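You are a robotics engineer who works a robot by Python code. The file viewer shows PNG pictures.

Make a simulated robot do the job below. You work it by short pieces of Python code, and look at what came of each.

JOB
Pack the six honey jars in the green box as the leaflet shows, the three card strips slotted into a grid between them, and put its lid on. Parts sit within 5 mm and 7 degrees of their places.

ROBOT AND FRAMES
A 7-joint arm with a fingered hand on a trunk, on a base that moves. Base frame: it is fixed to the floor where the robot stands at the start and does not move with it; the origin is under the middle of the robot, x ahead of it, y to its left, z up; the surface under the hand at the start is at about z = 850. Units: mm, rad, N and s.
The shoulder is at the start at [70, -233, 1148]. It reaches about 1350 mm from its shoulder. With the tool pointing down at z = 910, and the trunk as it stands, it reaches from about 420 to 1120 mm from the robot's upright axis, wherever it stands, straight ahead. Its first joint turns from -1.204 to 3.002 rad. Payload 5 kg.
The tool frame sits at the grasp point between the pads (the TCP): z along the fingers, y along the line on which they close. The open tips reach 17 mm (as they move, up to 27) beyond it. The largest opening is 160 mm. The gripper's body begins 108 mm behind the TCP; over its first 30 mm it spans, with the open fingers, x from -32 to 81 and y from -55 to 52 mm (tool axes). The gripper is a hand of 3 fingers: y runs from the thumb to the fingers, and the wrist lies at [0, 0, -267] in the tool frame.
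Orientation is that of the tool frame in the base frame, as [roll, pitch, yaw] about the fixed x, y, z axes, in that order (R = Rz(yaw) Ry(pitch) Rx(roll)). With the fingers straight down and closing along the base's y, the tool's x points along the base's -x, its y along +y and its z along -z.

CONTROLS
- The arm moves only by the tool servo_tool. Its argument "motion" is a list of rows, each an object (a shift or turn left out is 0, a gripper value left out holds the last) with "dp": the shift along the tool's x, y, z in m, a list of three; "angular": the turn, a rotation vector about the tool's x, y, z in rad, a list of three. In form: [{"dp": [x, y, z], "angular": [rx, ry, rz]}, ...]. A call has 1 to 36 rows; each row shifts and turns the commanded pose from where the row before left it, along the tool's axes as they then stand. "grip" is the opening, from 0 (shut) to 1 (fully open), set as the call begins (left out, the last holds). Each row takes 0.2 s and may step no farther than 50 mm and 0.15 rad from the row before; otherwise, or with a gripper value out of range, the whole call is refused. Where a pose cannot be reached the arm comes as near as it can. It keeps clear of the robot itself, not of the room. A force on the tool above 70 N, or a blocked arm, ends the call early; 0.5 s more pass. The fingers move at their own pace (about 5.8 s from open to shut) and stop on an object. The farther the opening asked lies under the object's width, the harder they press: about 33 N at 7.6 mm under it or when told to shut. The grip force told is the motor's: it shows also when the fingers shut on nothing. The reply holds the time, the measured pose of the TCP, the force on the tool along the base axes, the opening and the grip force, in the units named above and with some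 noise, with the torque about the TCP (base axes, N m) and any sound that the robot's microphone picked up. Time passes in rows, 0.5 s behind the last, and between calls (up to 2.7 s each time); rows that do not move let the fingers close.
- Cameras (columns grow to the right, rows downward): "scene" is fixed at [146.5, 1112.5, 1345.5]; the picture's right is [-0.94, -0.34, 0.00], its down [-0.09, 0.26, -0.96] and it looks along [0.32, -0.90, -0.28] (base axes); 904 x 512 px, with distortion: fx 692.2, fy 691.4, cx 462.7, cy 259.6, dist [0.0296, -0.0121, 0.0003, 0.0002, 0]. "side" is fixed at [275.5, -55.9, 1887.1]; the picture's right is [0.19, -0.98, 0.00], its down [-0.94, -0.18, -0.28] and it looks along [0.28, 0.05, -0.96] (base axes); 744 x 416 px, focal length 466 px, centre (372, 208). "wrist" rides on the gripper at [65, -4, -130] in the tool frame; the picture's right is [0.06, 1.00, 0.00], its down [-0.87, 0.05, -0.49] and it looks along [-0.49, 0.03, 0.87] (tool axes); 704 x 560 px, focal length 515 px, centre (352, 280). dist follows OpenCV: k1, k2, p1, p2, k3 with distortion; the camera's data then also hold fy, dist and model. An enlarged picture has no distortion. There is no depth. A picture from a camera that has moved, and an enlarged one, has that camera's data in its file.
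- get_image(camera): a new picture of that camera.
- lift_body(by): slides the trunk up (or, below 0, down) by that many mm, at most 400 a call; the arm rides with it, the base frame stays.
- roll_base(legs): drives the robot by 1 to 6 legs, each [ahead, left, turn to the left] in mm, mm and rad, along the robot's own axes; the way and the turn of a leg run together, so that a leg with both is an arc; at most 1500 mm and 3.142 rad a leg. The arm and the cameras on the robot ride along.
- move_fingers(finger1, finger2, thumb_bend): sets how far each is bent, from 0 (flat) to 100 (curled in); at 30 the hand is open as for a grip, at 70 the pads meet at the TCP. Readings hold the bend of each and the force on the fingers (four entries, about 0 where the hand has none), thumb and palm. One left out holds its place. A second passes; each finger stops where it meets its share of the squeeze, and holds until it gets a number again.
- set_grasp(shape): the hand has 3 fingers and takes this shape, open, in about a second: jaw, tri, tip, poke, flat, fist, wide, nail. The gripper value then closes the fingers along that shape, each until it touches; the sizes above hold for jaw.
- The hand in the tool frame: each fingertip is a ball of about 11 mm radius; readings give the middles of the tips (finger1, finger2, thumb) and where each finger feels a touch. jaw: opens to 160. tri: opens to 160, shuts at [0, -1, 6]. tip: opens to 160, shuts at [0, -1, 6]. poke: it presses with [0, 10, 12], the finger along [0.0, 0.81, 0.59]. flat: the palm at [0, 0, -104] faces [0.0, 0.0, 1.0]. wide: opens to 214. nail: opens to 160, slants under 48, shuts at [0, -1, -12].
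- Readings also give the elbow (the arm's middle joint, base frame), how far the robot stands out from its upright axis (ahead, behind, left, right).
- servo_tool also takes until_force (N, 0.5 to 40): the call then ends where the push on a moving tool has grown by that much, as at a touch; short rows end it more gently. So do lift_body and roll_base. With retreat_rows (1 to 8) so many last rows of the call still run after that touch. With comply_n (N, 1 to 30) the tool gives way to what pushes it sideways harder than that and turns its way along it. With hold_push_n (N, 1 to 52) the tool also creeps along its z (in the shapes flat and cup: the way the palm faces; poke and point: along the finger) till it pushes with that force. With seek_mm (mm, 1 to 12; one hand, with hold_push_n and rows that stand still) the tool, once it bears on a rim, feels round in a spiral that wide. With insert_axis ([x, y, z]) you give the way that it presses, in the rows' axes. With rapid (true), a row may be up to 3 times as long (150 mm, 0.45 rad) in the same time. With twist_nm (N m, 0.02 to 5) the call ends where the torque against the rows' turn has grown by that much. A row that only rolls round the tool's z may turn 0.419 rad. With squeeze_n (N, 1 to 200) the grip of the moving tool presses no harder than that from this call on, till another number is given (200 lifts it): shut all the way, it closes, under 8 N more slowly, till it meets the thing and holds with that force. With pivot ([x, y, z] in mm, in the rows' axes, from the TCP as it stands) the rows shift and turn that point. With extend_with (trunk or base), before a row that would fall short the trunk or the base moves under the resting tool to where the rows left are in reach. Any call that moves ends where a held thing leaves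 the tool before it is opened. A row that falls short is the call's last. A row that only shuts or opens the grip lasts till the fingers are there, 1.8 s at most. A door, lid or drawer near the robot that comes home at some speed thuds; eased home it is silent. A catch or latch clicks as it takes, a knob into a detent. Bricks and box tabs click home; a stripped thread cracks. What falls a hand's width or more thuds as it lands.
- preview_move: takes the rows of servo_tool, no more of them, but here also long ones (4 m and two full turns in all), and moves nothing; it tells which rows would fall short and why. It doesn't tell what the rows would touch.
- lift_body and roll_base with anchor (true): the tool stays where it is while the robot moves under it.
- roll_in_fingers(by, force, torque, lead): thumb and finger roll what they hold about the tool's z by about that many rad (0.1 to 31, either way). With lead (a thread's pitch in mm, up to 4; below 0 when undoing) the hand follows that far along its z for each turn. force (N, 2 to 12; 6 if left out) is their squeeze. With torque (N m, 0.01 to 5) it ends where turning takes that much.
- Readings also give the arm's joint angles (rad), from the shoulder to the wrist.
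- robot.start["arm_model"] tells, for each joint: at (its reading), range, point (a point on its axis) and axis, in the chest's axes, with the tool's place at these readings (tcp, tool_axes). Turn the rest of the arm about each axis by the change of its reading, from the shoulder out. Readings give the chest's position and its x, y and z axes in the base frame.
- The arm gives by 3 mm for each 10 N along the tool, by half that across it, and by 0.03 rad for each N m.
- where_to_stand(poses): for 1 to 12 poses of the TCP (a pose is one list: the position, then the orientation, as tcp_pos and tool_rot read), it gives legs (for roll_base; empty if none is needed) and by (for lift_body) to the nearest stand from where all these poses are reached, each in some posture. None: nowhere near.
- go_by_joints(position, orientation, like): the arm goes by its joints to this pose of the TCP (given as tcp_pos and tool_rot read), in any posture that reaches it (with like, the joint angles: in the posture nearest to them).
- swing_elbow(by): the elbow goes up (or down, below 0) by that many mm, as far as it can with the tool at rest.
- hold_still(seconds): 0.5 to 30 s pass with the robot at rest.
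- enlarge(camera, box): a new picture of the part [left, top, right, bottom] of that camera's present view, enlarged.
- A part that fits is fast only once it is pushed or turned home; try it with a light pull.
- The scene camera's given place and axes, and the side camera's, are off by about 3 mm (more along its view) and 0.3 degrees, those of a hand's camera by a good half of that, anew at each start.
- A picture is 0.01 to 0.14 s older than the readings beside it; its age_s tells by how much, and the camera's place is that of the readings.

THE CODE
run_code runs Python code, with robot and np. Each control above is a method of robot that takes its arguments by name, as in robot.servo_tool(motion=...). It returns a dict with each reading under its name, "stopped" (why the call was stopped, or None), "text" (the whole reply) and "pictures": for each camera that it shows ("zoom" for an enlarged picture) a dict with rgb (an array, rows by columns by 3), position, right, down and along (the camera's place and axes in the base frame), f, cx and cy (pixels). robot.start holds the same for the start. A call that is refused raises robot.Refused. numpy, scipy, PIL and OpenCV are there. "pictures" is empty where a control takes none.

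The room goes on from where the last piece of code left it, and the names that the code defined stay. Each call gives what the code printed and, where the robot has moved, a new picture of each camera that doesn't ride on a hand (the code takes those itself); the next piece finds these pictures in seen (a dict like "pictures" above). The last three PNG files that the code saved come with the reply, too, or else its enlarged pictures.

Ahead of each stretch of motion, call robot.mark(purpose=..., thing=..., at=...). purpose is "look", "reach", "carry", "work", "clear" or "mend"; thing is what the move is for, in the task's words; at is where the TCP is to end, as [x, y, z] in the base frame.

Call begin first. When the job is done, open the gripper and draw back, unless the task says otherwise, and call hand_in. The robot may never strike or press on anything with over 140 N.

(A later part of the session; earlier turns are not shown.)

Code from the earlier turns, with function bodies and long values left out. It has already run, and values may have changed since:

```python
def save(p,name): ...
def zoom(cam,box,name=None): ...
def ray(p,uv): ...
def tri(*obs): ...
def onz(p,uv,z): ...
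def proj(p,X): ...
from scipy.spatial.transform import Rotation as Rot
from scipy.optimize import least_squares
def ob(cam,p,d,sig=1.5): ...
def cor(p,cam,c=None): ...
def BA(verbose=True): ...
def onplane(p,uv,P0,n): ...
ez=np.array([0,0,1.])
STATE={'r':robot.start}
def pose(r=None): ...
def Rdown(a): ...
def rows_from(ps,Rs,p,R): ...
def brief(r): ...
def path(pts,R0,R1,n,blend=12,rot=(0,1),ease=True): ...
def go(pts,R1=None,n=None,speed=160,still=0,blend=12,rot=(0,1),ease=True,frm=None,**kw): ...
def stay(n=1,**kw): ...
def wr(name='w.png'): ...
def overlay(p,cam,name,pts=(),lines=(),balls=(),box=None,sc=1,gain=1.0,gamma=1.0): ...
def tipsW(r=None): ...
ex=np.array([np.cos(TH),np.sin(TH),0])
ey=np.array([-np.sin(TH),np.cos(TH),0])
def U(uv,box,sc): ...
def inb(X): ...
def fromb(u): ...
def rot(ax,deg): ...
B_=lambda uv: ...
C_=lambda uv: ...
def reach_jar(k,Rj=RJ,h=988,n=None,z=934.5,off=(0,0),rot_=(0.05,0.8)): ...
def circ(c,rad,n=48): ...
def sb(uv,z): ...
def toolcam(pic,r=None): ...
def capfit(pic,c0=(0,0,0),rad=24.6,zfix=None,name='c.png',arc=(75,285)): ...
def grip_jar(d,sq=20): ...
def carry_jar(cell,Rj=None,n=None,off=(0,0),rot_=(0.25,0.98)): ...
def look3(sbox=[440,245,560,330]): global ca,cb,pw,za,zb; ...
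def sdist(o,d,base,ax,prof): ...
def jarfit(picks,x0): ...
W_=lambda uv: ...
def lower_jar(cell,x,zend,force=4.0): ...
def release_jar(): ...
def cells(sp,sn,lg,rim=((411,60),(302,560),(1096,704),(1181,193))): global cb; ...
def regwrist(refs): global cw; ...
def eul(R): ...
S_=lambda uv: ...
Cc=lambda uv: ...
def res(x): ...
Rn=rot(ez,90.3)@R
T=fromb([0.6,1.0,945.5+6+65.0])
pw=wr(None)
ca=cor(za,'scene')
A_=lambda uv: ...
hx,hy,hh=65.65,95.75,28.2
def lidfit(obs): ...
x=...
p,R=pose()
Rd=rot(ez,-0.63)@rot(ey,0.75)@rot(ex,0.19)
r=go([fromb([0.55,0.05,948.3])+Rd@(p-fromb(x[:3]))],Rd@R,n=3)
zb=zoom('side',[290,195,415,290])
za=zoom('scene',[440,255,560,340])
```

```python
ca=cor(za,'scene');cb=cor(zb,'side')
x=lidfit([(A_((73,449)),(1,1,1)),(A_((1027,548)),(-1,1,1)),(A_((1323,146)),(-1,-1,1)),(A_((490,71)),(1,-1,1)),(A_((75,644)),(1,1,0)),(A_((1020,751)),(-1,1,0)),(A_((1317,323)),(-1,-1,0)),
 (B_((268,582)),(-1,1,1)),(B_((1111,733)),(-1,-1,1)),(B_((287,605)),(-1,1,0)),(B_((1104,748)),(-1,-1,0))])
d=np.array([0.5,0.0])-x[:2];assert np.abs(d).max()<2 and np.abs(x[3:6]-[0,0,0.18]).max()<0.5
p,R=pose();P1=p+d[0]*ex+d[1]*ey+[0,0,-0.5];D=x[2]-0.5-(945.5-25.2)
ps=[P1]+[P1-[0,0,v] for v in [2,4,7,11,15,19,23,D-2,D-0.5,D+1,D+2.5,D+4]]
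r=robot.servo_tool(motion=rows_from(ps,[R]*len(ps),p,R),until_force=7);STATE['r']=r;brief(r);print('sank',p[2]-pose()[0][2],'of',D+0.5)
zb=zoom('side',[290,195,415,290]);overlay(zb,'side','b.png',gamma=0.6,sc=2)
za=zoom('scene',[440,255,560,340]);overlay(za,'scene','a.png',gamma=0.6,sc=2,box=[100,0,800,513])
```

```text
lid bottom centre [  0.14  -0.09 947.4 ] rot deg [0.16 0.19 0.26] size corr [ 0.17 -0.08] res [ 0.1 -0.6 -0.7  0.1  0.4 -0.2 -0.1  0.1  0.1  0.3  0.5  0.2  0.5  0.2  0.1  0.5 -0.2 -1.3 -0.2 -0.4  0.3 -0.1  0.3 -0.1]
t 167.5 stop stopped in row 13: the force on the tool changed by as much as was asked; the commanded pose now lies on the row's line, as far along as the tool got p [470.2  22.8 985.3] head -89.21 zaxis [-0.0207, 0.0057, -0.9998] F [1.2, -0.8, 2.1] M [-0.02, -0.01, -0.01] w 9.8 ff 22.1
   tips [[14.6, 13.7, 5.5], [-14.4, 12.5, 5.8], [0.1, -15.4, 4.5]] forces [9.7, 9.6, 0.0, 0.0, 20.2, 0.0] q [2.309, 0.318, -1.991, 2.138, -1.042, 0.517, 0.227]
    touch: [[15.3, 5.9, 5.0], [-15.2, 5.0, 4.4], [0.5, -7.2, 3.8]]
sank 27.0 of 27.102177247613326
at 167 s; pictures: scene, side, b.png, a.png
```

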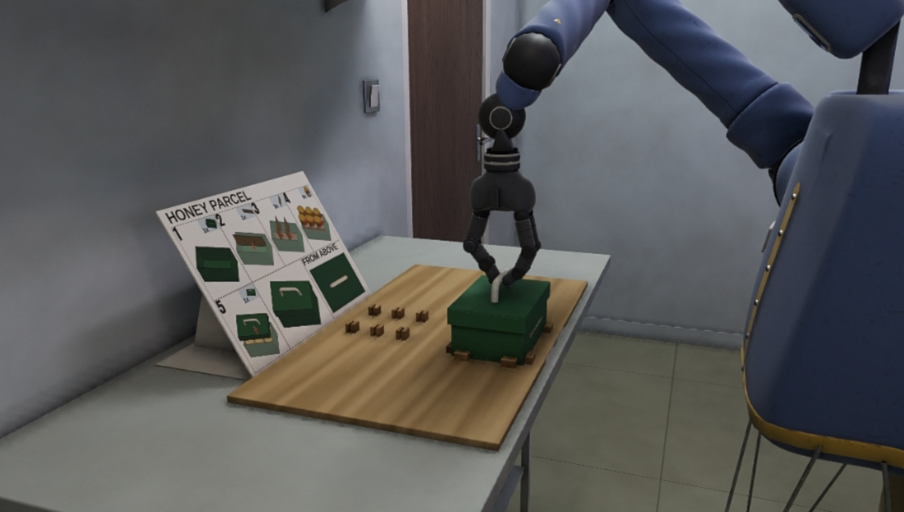

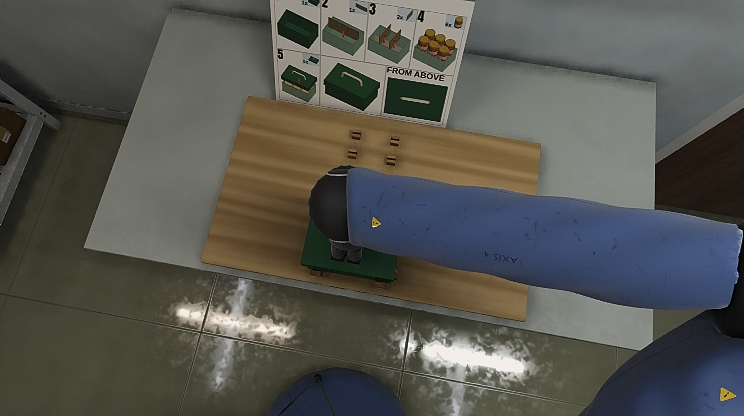

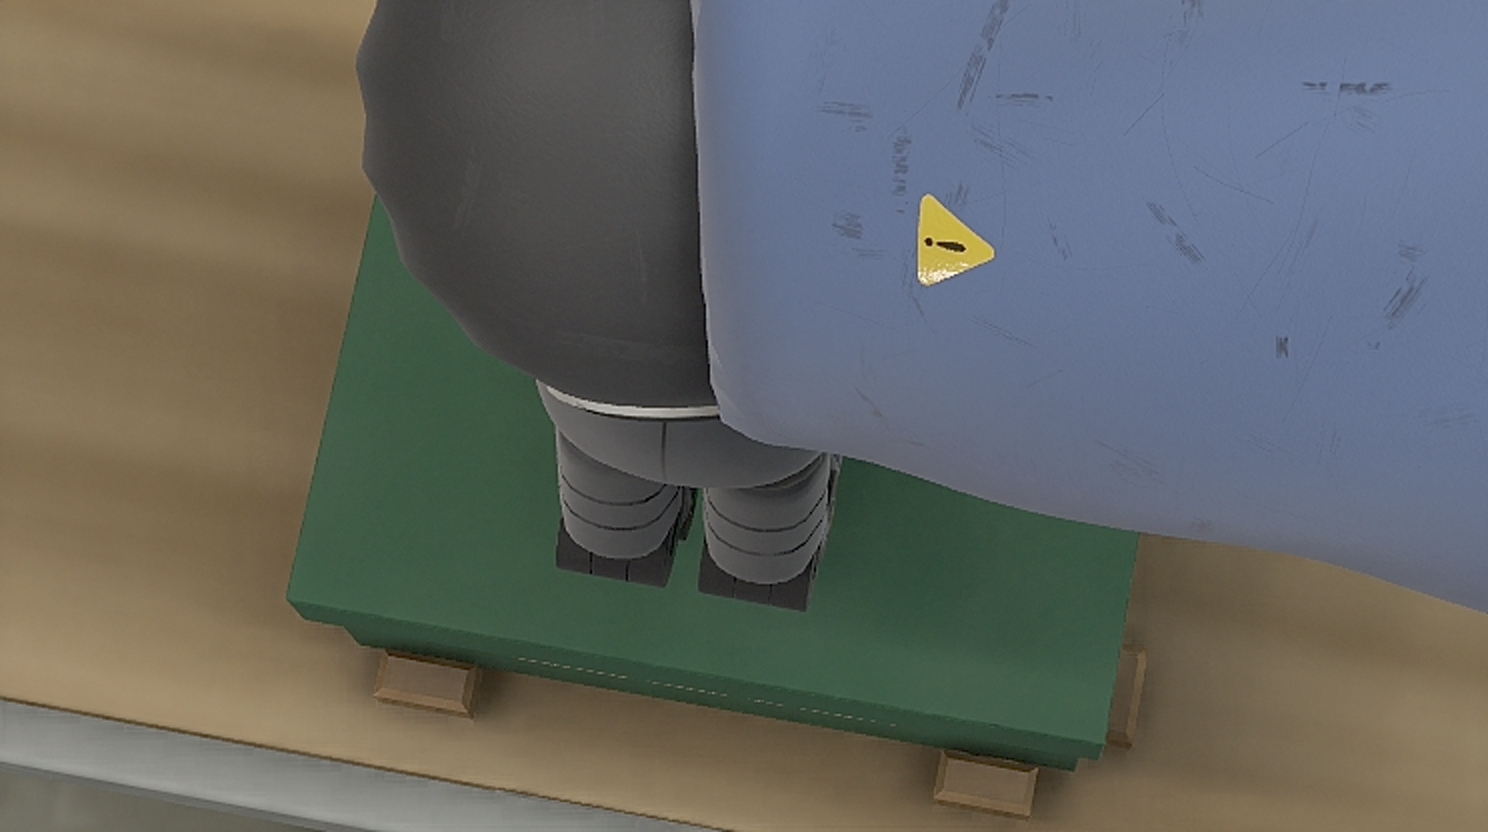

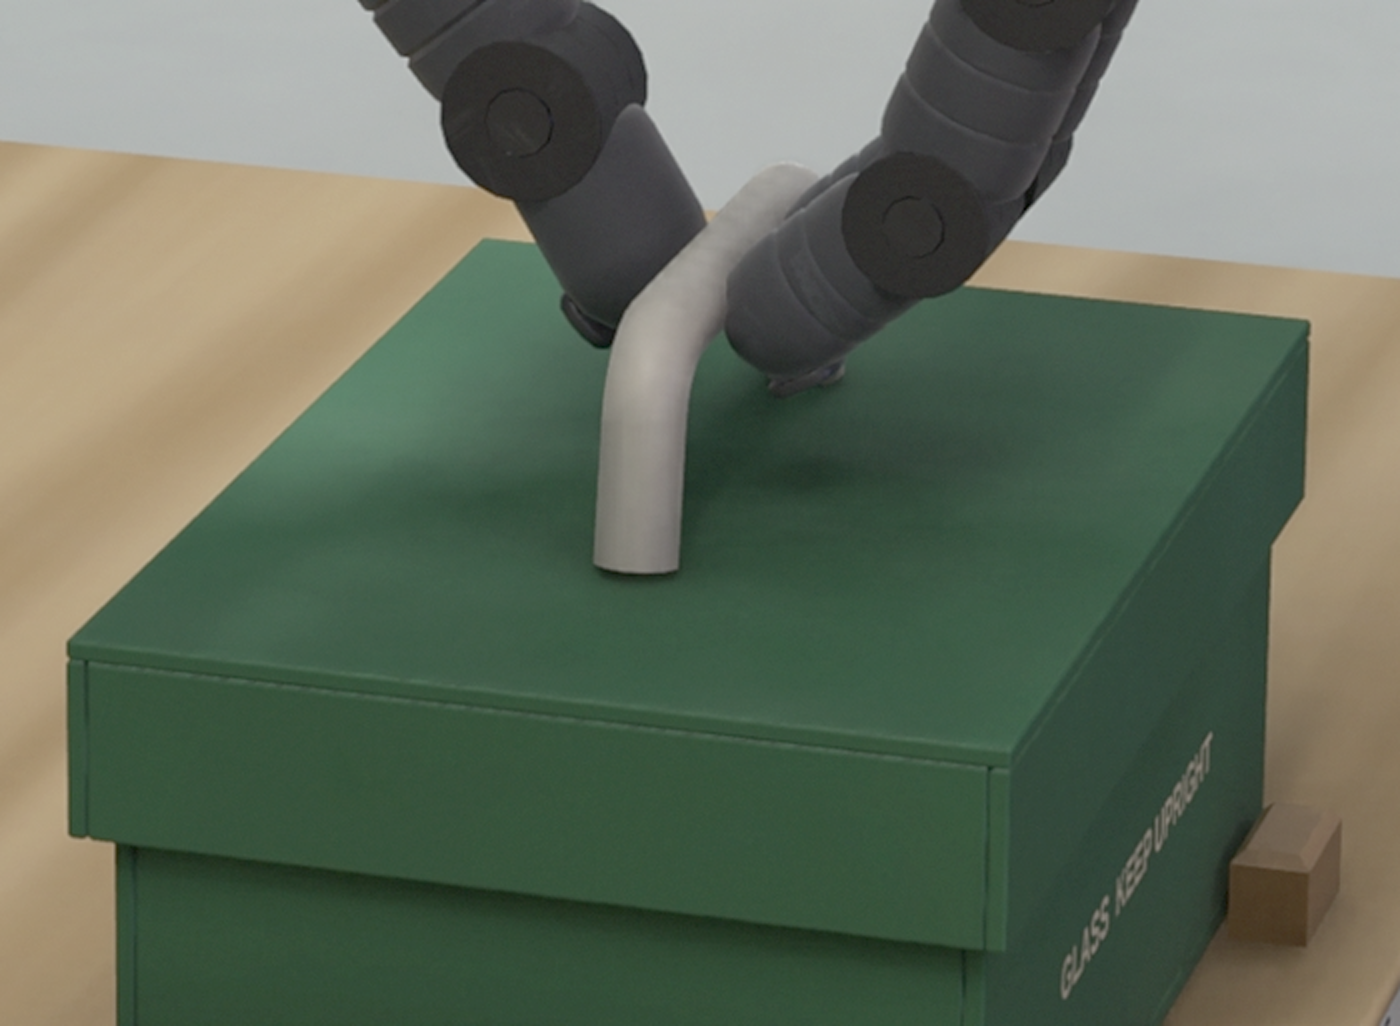

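```python
ca=cor(za,'scene');cb=cor(zb,'side')
x=lidfit([(A_((67,644)),(1,1,1)),(A_((1012,752)),(-1,1,1)),(A_((1310,321)),(-1,-1,1)),(A_((483,238)),(1,-1,1)),(A_((69,836)),(1,1,0)),(A_((1005,952)),(-1,1,0)),(A_((1304,495)),(-1,-1,0)),
 (B_((287,598)),(-1,1,1)),(B_((1105,745)),(-1,-1,1)),(B_((303,619)),(-1,1,0)),(B_((1099,760)),(-1,-1,0))])
assert abs(x[2]+25.2-945.5)<1.2
p,R=pose()
robot.mark(purpose='clear',thing='lid',at=(p+[0,0,110]).tolist())
r=stay(1,grip=30/160)
p,R=pose()
r=go([p+[0,0,110]],R,n=8,grip=70/160)
zb=zoom('side',[290,195,415,290]);overlay(zb,'side','b.png',gamma=0.6)
za=zoom('scene',[440,255,560,340]);overlay(za,'scene','a.png',gamma=0.6,sc=2,box=[100,0,800,513])
```

```text
lid bottom centre [  1.21   0.15 919.56] rot deg [-0.02  0.04  0.2 ] size corr [0.09 0.01] res [-0.  -0.6 -0.5  0.1  0.5 -0.4  0.2  0.3 -0.1  0.3  0.5  0.2  0.4  0.3 -0.4  0.4 -0.2 -1.2  0.5 -0.1  0.2 -0.6  0.2  0. ]
t 168.8 stop None p [470.   23.1 984.9] head -89.27 zaxis [-0.0217, 0.0077, -0.9997] F [0.9, 0.1, -1.5] M [-0.01, -0.01, -0.01] w 29.6 ff 0.1
   tips [[15.3, 24.9, 5.9], [-14.7, 24.6, 5.7], [0.3, -26.9, 4.8]] forces [0.1, 0.0, 0.0, 0.0, 0.0, 0.1] q [2.309, 0.318, -1.991, 2.14, -1.04, 0.515, 0.227]
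t 170.9 stop None p [ 467.5   23.1 1095.5] head -89.27 zaxis [-0.0217, 0.0077, -0.9997] F [0.0, 0.3, -0.4] M [0.01, 0.02, 0.02] w 69.5 ff 0.0
   tips [[14.1, 44.5, 6.3], [-15.2, 45.9, 5.2], [0.0, -47.9, 4.8]] forces [0.1, 0.1, 0.0, 0.0, 0.0, 0.1] q [2.436, 0.34, -1.927, 2.065, -1.119, 0.709, 0.157]
at 171 s; pictures: scene, side, b.png, a.png
```

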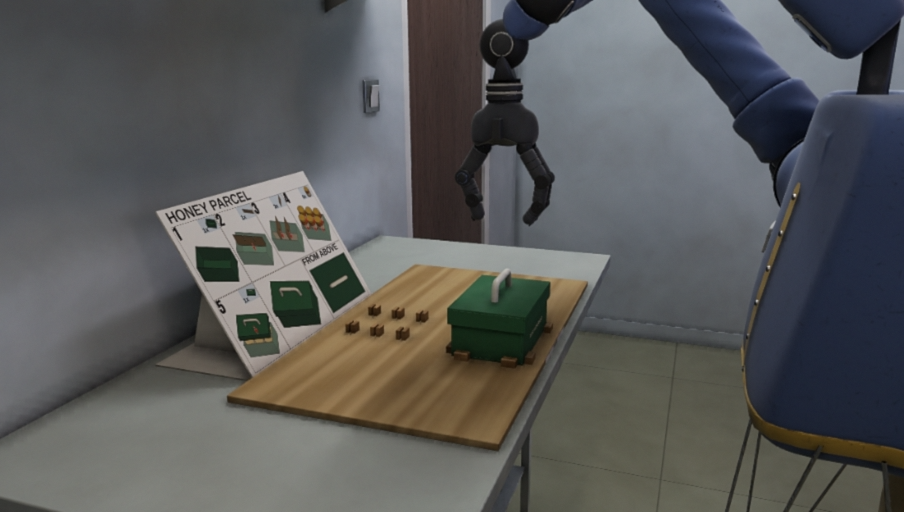

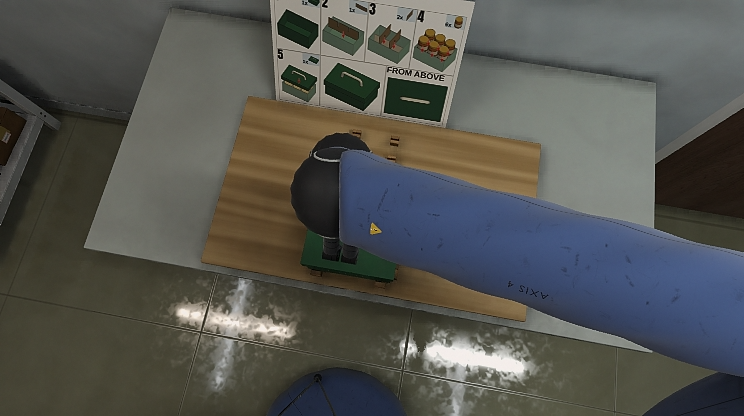

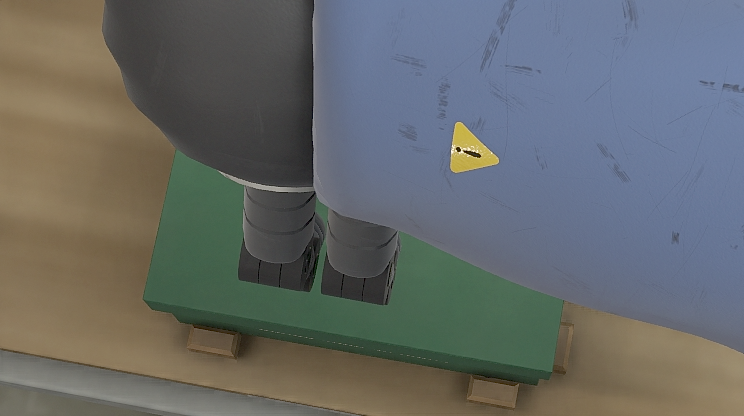

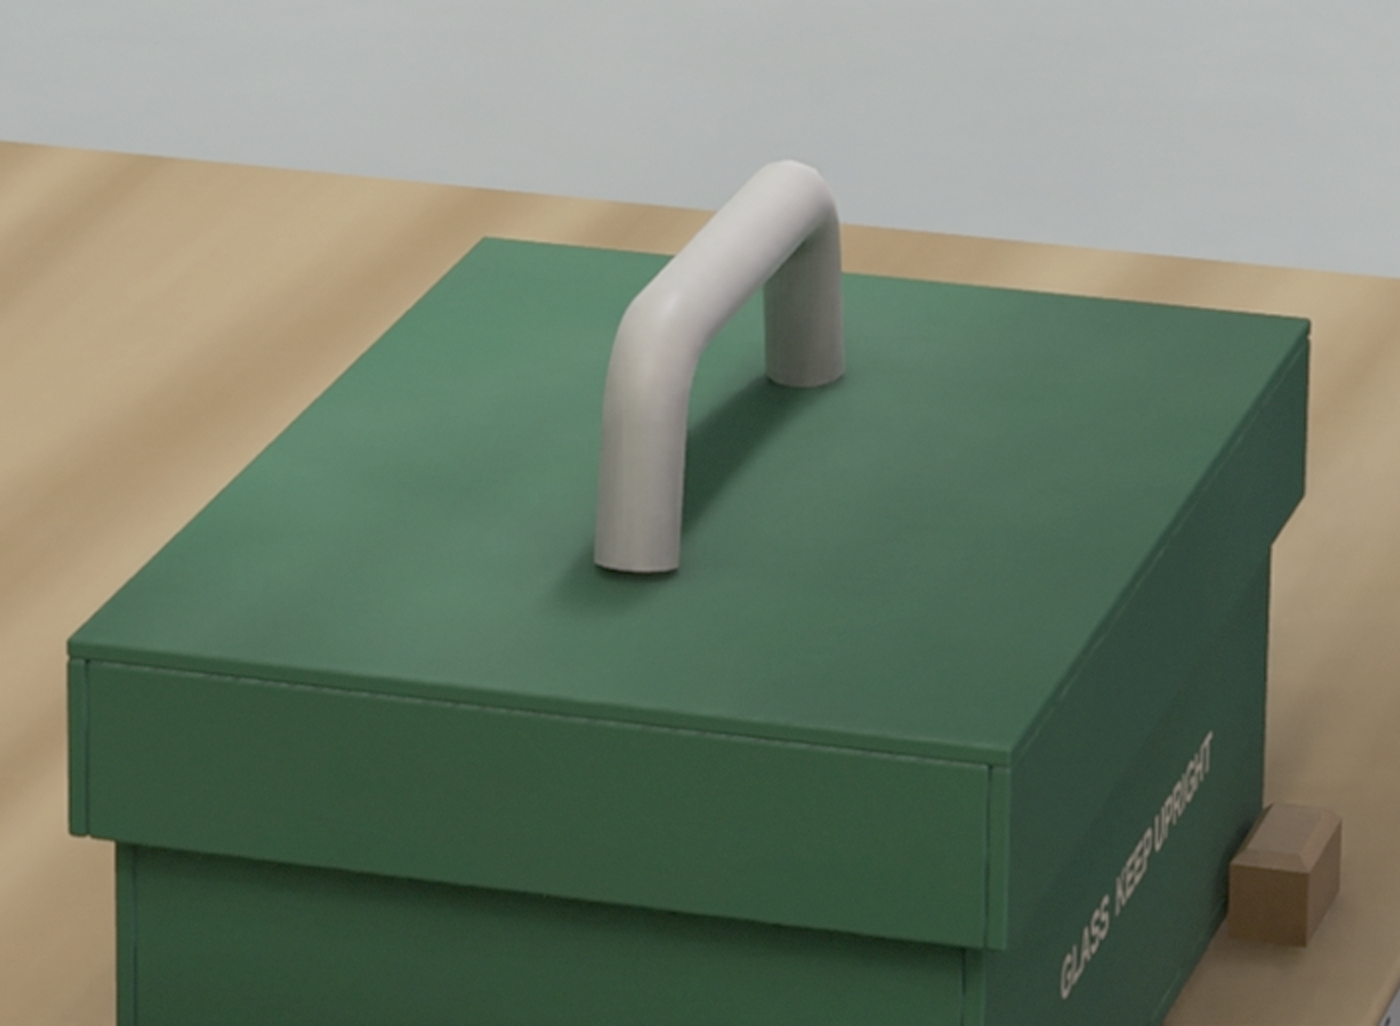

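Request:
hand_in()

```text
Handed in.
```

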